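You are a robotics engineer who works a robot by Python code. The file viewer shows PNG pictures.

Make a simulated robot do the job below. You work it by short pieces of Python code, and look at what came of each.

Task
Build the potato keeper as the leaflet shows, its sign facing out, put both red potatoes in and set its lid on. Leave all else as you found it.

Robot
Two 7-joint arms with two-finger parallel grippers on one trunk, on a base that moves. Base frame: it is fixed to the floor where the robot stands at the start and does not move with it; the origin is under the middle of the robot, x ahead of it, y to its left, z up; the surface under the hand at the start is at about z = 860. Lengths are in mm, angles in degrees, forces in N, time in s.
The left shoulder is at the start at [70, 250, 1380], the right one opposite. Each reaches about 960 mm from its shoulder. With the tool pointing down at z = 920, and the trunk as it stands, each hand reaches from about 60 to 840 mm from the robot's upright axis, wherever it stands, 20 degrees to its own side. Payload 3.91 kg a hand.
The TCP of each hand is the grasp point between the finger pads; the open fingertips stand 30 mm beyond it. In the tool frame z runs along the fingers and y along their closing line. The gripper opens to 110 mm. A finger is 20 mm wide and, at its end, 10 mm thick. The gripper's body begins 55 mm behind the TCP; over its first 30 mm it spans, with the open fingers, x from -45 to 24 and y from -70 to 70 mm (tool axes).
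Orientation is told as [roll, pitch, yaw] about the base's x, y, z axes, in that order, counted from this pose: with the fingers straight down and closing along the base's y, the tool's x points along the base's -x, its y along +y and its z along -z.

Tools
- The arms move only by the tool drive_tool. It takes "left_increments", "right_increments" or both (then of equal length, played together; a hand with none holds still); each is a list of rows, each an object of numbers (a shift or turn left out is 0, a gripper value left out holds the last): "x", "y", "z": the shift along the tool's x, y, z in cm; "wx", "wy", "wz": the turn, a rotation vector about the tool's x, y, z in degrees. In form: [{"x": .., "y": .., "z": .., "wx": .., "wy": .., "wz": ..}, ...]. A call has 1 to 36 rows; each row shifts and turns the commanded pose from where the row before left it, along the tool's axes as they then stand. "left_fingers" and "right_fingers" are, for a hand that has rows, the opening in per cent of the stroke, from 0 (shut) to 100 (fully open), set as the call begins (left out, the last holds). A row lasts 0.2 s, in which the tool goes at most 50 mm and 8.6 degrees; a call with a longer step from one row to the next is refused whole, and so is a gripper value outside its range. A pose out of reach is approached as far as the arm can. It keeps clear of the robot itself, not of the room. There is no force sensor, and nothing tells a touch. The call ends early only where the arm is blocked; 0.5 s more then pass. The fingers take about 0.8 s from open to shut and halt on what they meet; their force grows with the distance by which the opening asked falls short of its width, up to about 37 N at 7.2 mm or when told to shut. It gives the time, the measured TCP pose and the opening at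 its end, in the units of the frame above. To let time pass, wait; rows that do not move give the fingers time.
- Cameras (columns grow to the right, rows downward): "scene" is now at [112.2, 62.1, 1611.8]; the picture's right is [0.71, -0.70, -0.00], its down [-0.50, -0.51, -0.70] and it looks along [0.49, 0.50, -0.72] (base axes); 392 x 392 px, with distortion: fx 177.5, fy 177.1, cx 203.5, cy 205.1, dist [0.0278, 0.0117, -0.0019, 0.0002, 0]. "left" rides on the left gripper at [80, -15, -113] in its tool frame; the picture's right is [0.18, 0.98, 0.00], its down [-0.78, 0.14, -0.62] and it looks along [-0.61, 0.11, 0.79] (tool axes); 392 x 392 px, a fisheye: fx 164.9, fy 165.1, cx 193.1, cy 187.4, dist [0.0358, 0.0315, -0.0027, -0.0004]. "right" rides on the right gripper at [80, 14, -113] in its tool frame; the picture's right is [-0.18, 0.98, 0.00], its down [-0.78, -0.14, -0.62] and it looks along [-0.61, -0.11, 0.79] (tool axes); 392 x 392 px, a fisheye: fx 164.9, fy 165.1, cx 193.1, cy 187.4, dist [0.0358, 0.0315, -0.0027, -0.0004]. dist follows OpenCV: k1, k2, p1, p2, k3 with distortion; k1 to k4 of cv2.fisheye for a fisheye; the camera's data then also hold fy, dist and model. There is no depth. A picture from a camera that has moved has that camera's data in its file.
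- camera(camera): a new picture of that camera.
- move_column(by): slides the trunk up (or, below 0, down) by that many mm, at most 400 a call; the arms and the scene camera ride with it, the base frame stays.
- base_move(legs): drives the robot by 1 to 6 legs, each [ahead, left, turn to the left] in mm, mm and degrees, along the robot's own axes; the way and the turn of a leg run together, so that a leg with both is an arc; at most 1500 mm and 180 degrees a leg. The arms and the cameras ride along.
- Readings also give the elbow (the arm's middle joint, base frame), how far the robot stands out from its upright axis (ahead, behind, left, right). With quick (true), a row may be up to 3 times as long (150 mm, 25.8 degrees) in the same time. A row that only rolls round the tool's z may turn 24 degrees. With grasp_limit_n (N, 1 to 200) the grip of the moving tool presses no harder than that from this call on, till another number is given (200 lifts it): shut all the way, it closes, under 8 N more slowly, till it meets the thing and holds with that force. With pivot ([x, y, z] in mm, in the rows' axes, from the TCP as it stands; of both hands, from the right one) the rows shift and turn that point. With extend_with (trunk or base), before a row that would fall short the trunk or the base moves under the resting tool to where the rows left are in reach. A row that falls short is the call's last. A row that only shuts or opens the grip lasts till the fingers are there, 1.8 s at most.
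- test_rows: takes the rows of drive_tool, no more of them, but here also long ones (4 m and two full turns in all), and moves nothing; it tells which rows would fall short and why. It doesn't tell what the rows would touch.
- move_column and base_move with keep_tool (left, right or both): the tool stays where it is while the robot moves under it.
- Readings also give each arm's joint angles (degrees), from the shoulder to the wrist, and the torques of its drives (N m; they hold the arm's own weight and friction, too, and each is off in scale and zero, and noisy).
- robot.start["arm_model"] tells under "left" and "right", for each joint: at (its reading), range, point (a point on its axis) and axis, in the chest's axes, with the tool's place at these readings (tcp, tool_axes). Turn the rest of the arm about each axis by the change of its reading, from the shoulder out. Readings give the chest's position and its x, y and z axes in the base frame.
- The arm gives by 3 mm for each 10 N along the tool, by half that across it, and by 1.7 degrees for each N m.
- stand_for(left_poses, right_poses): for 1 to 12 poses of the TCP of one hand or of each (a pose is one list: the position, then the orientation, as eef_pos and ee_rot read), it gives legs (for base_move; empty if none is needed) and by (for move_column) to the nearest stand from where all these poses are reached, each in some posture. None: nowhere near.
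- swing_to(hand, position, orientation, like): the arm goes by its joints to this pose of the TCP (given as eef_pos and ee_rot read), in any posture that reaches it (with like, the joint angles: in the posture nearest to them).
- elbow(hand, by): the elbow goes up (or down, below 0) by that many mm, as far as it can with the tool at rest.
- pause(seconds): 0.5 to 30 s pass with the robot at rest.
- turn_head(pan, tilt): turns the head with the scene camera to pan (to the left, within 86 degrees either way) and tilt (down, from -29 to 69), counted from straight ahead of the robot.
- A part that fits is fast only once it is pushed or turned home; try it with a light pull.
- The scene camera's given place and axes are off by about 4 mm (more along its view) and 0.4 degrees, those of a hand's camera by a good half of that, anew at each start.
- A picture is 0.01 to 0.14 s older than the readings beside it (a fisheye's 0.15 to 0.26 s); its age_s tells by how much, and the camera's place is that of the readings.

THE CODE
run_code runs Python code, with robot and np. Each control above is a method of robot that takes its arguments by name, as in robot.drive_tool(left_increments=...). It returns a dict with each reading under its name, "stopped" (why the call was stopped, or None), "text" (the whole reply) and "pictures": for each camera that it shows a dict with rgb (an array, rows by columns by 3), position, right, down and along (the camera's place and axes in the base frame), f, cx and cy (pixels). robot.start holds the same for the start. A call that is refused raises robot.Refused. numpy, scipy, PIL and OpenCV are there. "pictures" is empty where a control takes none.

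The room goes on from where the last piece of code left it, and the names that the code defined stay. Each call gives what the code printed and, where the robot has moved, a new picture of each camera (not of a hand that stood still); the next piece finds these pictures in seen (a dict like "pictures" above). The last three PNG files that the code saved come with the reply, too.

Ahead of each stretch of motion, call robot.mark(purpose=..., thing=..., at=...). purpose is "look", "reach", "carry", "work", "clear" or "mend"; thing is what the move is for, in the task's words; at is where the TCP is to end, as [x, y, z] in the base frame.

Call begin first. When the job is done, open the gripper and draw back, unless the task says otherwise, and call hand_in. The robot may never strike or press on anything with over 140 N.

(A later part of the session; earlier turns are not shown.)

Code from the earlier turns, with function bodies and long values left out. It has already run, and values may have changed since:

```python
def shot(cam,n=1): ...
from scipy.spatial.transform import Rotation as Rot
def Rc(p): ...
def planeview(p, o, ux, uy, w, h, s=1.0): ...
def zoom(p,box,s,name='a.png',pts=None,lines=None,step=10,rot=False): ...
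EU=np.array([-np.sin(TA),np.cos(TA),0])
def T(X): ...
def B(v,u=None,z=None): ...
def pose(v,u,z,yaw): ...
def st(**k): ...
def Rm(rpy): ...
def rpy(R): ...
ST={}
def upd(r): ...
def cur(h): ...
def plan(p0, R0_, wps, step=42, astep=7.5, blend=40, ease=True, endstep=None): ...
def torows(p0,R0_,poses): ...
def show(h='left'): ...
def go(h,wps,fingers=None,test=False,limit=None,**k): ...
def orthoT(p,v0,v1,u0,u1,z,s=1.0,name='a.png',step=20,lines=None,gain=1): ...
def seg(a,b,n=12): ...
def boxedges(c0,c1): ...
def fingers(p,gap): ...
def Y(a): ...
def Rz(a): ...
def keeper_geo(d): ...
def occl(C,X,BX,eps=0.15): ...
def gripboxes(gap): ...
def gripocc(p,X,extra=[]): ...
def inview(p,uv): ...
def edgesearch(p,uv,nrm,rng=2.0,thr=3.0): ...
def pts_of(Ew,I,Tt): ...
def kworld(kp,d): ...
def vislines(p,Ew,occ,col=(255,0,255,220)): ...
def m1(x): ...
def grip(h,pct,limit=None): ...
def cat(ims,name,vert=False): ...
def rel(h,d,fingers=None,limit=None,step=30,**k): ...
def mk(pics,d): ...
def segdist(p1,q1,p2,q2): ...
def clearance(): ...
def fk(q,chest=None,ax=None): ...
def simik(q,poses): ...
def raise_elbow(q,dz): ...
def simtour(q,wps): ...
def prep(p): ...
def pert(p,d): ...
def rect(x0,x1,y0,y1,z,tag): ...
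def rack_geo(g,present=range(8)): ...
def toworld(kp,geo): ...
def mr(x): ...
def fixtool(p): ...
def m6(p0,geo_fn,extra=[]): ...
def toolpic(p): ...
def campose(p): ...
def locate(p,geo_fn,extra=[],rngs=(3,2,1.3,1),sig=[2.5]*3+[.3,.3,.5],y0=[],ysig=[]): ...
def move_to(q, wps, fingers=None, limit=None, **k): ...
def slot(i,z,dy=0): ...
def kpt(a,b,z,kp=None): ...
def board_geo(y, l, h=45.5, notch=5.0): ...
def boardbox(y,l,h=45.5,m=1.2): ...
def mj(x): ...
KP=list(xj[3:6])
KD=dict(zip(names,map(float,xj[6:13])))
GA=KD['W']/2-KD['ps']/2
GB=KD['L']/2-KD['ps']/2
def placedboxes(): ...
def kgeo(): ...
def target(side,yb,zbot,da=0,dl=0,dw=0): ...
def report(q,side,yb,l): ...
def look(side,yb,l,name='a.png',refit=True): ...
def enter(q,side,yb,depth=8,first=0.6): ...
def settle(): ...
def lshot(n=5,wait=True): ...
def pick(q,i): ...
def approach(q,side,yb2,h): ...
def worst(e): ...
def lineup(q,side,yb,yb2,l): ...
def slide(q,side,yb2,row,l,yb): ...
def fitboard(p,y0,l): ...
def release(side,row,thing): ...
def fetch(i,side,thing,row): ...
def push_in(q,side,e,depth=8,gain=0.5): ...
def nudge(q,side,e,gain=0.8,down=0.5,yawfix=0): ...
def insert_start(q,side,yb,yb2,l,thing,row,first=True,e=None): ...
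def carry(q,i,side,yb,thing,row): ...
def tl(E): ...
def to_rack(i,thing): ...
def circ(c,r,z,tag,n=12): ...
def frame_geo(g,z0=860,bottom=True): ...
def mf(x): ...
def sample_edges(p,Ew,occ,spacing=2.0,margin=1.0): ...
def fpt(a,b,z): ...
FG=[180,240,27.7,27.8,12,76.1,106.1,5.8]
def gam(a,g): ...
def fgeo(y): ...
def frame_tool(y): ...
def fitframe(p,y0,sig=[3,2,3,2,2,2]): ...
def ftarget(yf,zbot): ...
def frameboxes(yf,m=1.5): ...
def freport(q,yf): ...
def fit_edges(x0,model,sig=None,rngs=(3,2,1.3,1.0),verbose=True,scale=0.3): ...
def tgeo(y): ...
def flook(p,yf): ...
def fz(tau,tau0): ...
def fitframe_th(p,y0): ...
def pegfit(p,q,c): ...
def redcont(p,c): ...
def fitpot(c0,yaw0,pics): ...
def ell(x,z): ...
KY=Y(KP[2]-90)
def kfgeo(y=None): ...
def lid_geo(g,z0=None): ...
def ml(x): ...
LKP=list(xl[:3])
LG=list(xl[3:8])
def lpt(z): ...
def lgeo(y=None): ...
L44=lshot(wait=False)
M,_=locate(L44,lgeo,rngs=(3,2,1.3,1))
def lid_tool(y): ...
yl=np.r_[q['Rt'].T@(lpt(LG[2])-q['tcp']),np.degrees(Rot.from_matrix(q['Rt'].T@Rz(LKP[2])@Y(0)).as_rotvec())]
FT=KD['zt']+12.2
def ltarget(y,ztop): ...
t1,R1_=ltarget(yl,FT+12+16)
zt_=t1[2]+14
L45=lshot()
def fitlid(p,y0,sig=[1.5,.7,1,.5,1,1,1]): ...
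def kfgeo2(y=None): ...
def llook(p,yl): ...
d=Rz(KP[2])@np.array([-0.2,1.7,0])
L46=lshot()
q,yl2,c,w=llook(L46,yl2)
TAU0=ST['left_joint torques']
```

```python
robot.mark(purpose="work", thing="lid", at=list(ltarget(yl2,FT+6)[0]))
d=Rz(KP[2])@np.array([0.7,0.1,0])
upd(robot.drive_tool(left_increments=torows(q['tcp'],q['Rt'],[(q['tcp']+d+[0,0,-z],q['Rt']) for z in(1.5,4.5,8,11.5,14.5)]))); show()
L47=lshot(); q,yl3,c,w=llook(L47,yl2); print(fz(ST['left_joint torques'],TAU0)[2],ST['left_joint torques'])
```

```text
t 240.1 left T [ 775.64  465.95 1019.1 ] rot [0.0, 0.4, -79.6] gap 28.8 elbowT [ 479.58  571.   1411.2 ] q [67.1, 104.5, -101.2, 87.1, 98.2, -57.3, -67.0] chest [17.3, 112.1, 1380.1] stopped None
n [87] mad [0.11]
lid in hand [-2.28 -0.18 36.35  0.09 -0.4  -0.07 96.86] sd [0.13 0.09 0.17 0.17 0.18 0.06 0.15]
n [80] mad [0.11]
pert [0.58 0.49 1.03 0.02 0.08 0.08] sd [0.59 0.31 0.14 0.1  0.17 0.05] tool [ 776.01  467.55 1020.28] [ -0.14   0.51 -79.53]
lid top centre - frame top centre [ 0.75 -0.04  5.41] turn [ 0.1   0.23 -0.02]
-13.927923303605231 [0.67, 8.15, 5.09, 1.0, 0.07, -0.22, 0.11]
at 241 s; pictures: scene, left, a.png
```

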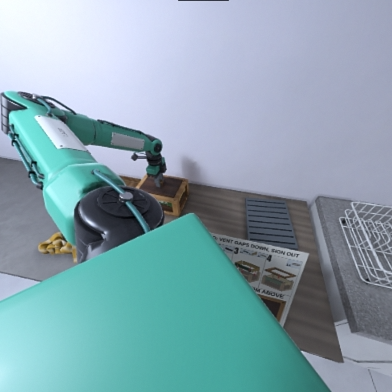

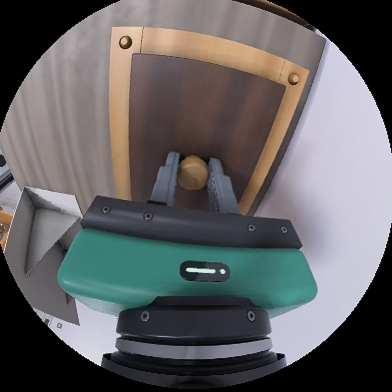

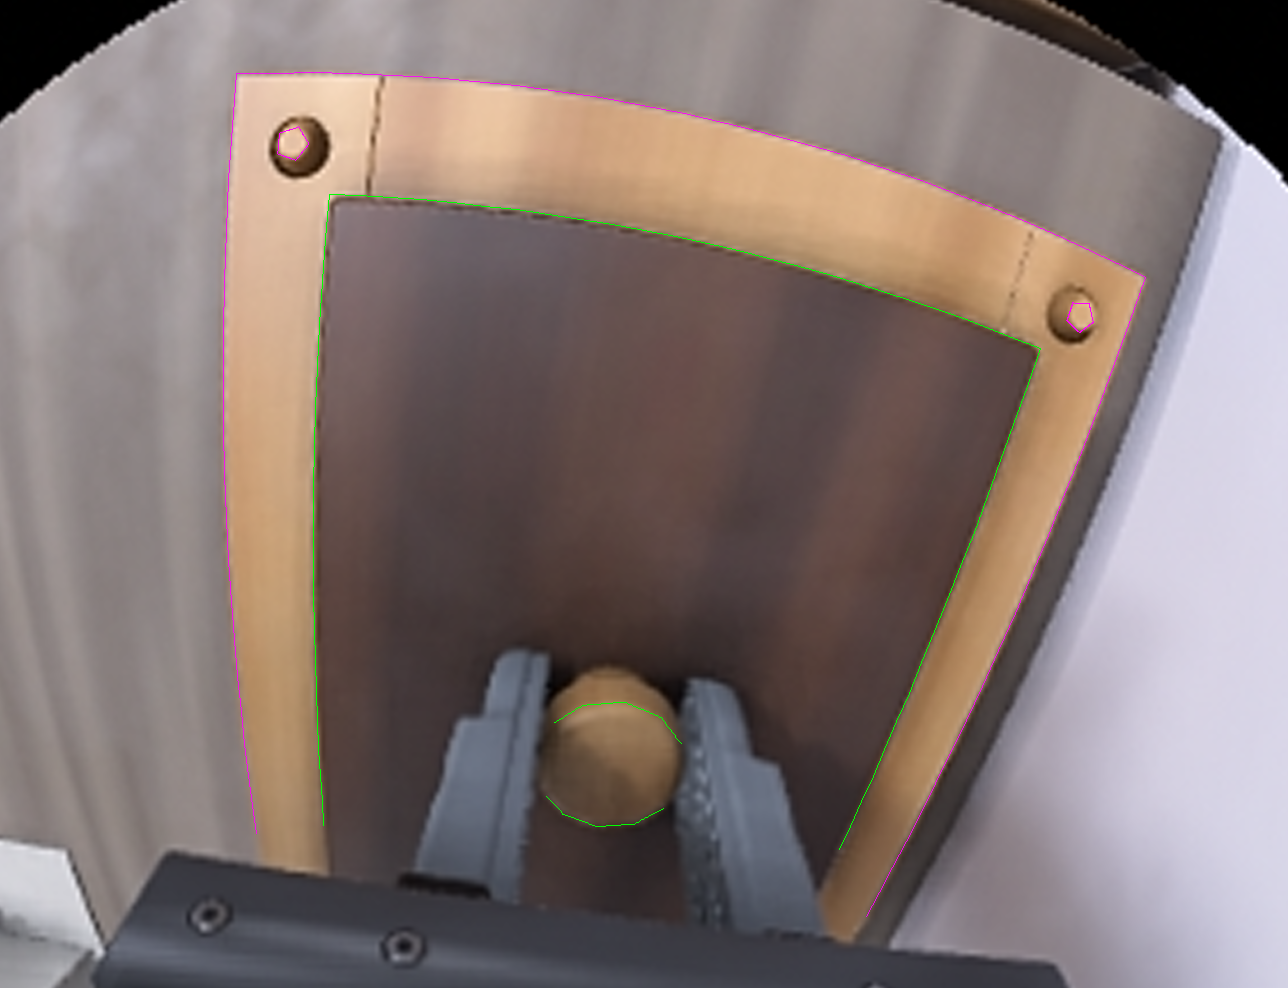

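```python
END=B(570,440,1070)
robot.mark(purpose="clear", thing="lid", at=list(END))
upd(robot.drive_tool(left_increments=[dict(z=-0.3),dict(z=-0.15),dict()],left_fingers=70)); show()
p,R=cur('left')
go('left',[(np.r_[p[:2],1085],None),(END,KY)],blend=25,fingers=100); clearance()
L48=lshot(); S10=shot('scene',5)
zoom(L48,(200,20,392,240),5.5,'a.png',step=0)
zoom(S10,(110,150,330,300),6,'b.png',step=0)
```

```text
t 241.6 left T [ 776.24  468.48 1019.3 ] rot [-0.2, 0.5, -79.7] gap 77.6 elbowT [ 477.35  573.59 1409.9 ] q [70.8, 104.5, -104.2, 87.0, 97.1, -57.9, -66.9] chest [17.3, 112.0, 1384.1] stopped None
t 244.3 left T [ 569.25  437.44 1069.3 ] rot [0.0, 0.2, -79.2] gap 110.2 elbowT [ 323.44  620.96 1470.8 ] q [66.8, 129.6, -103.9, 126.3, 82.7, -55.8, -49.1] chest [16.3, 112.2, 1379.3] stopped None
leaflet top to upper arm axis 326, forearm axis 225 shoulder [ 257.02  238.2  1380.22]
at 245 s; pictures: scene, left, a.png, b.png
```

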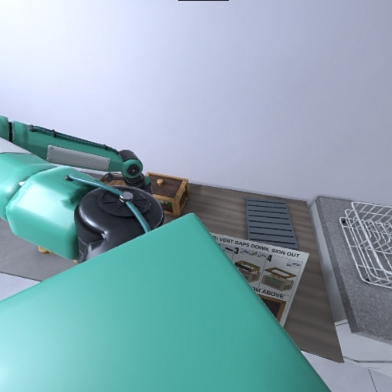

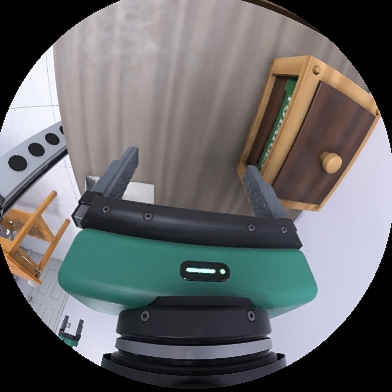

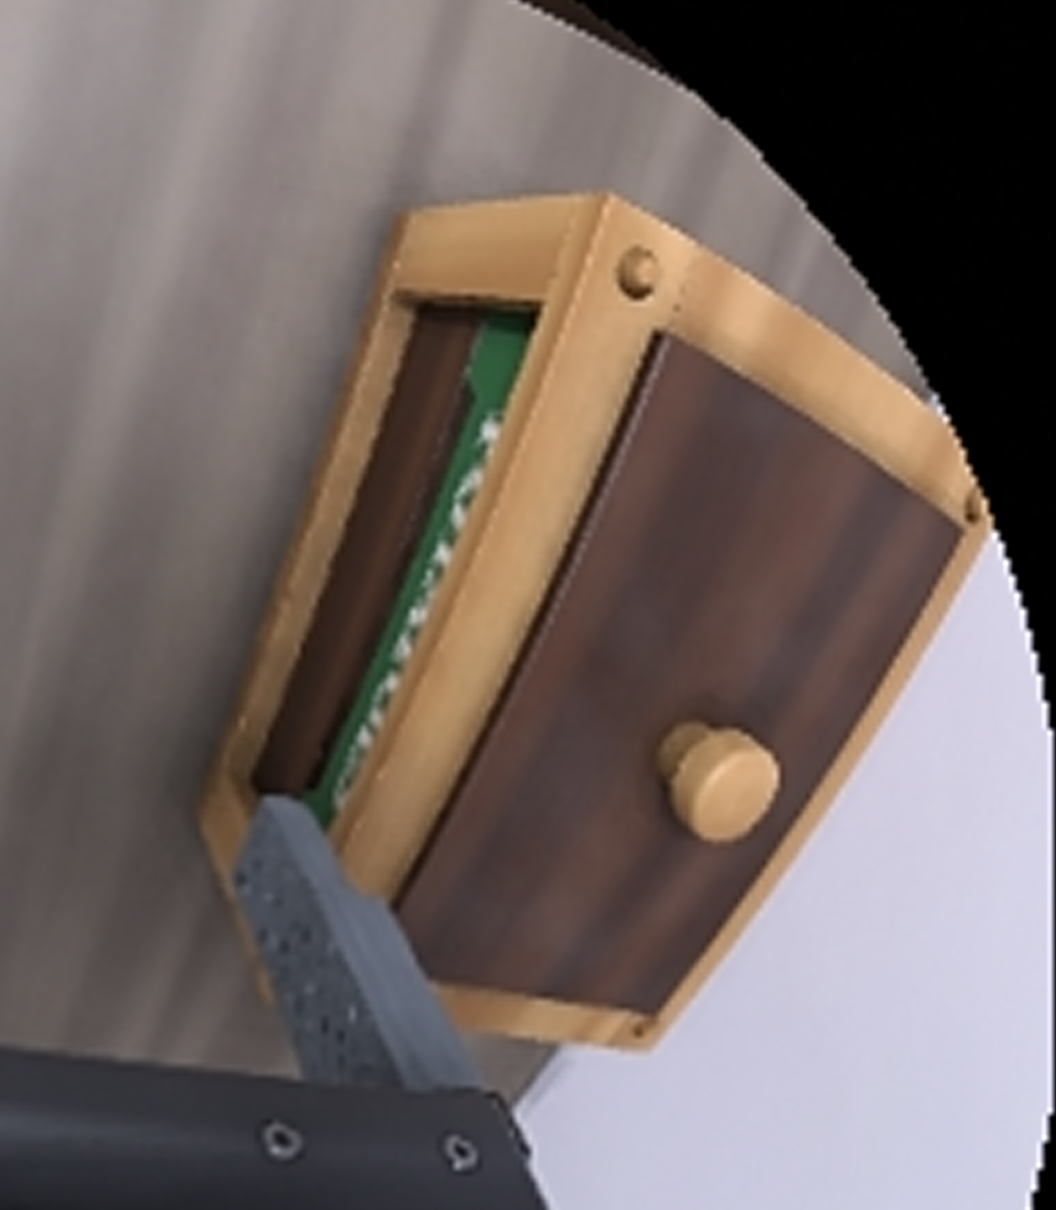

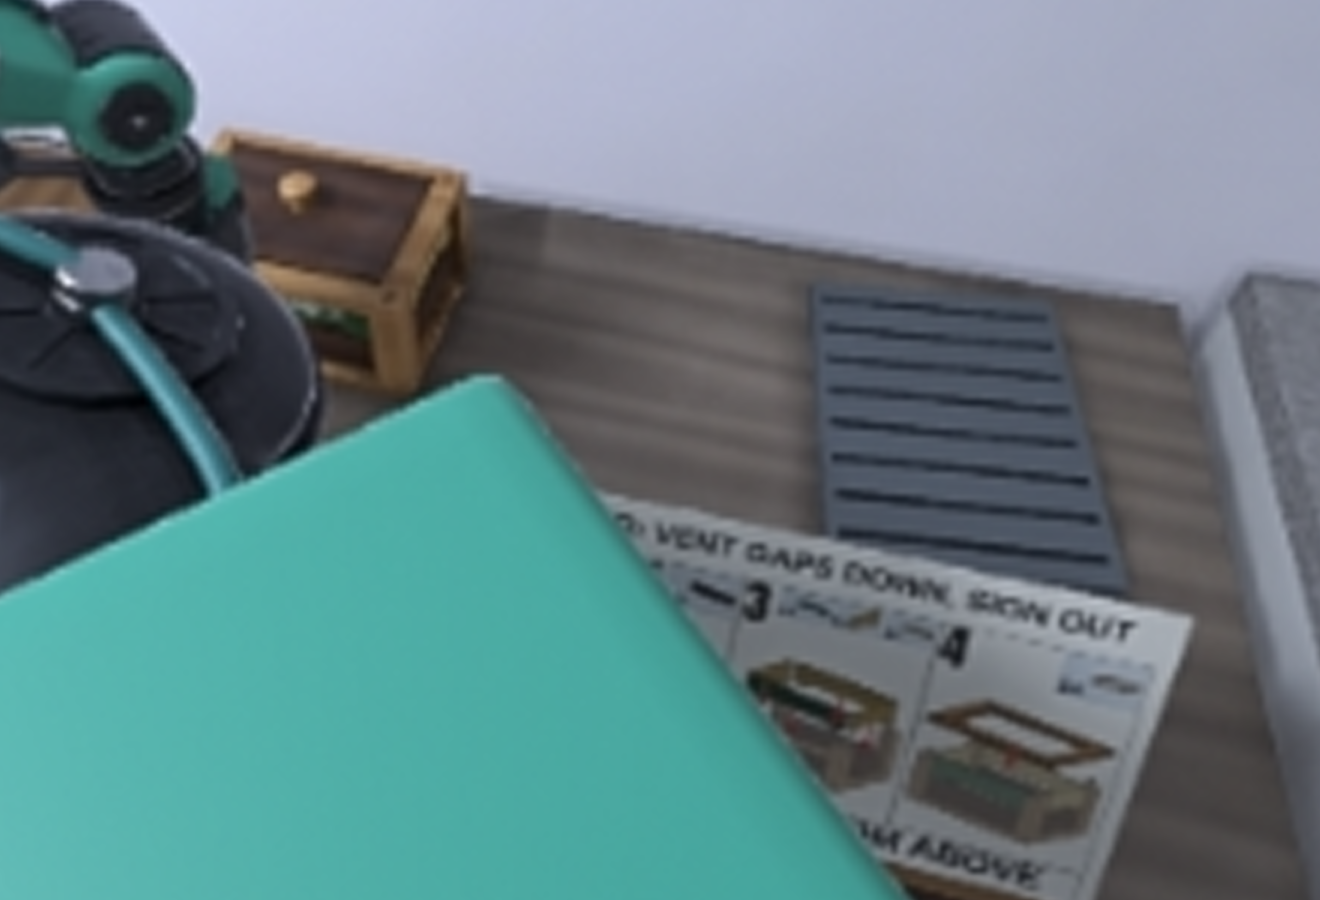

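```python
from PIL import Image
import numpy as np
for c in ["scene","left","right"]:
    r = robot.camera(camera=c)
    p = r["pictures"][c]
    im = Image.fromarray(np.asarray(p["rgb"]).astype(np.uint8)).resize((1176,1176), Image.LANCZOS)
    im.save(f"final_{c}.png")
print(r["text"][:1500])
```

```text
taken
at 245 s; pictures: final_scene.png, final_left.png, final_right.png
```

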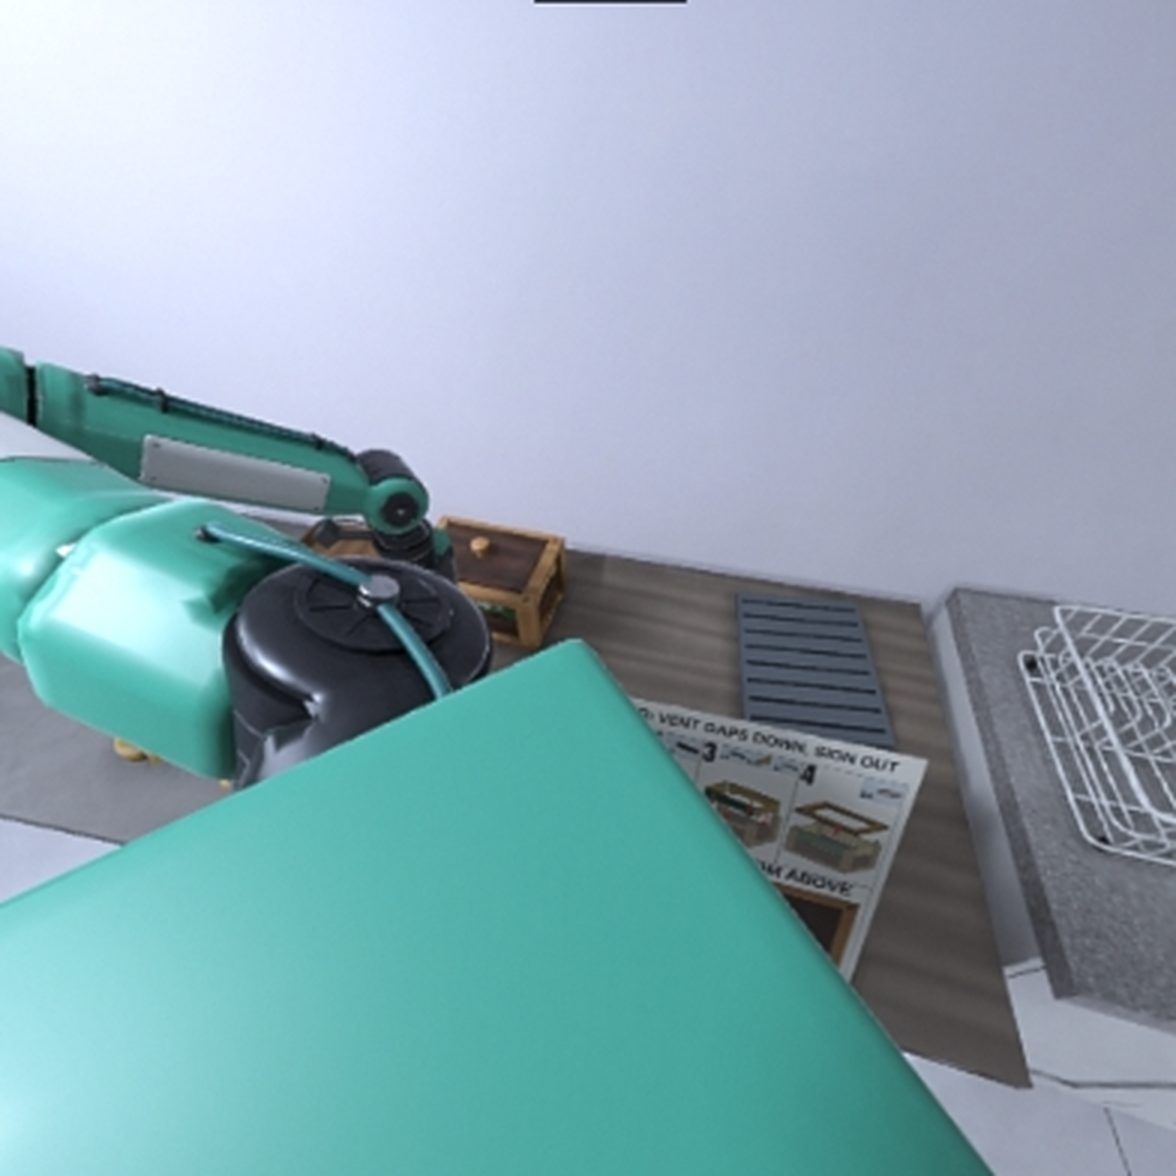

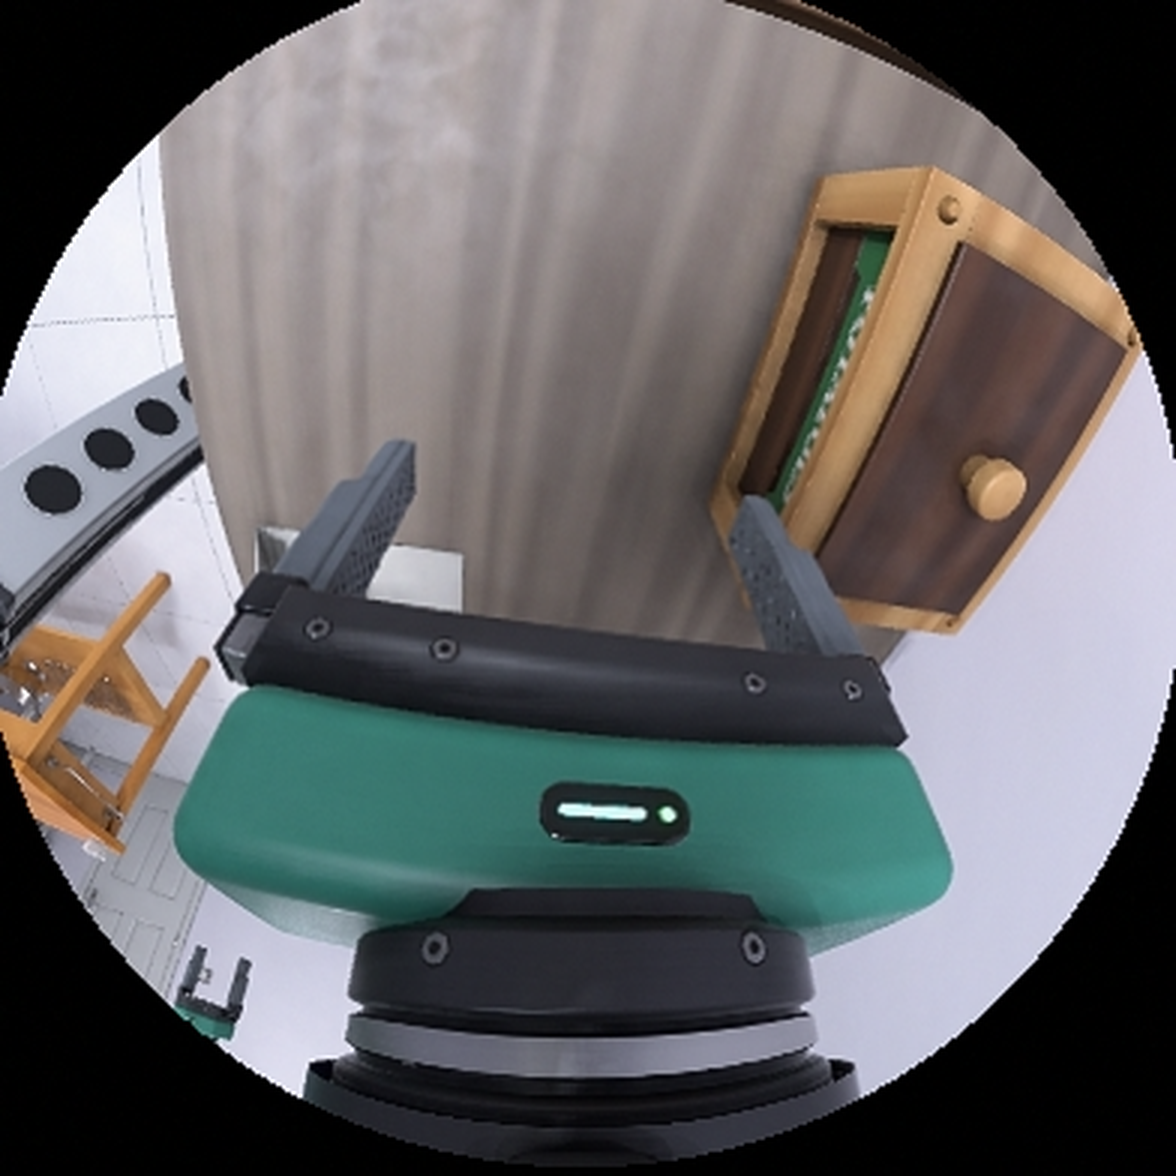

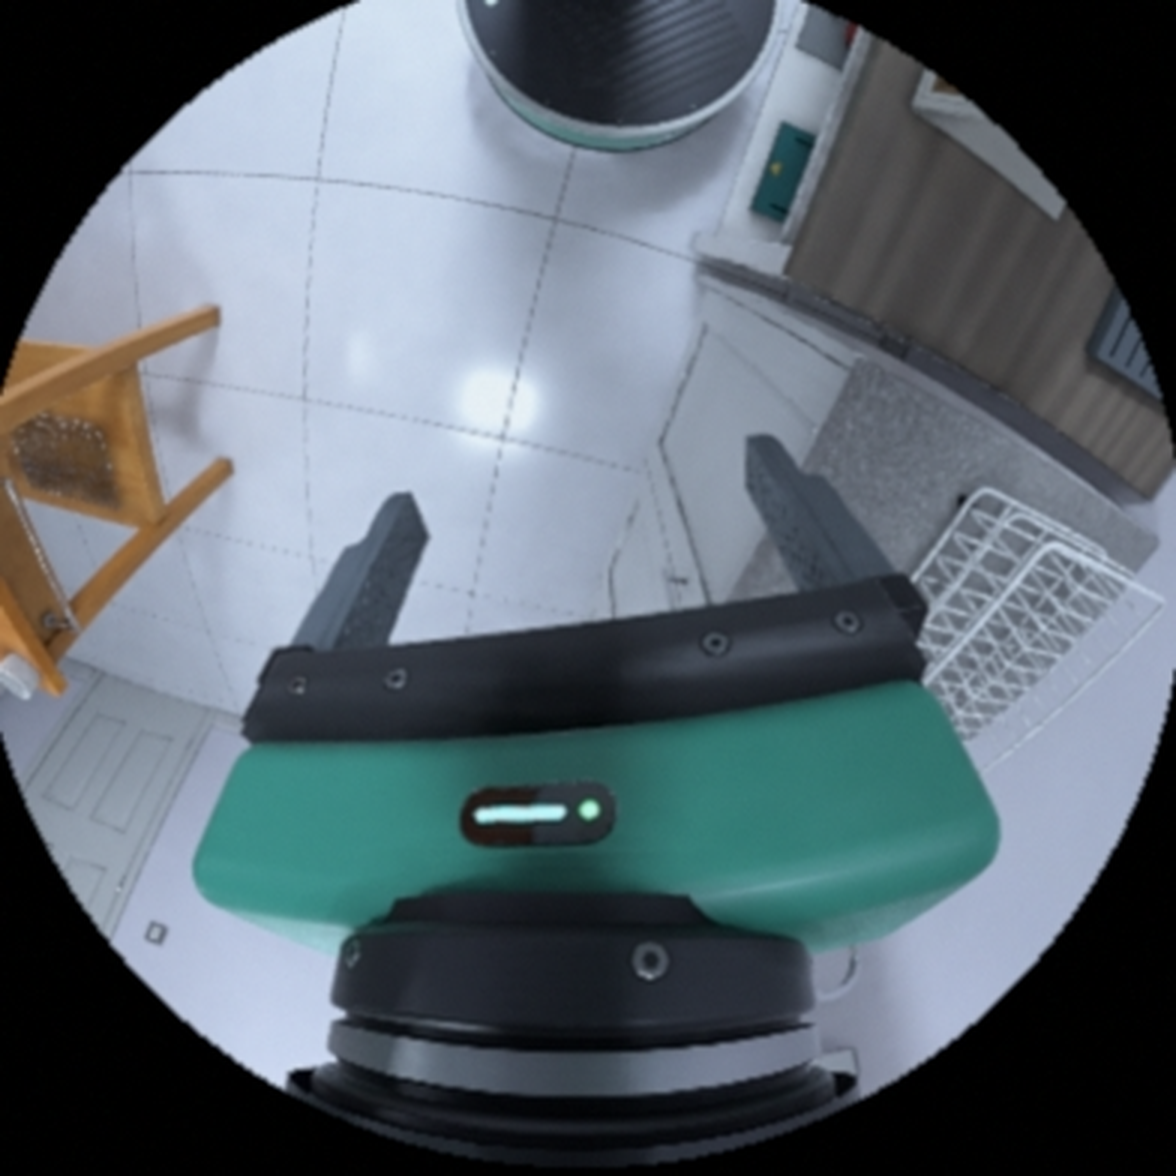

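Request:
hand_in()

```text
Handed in.
```

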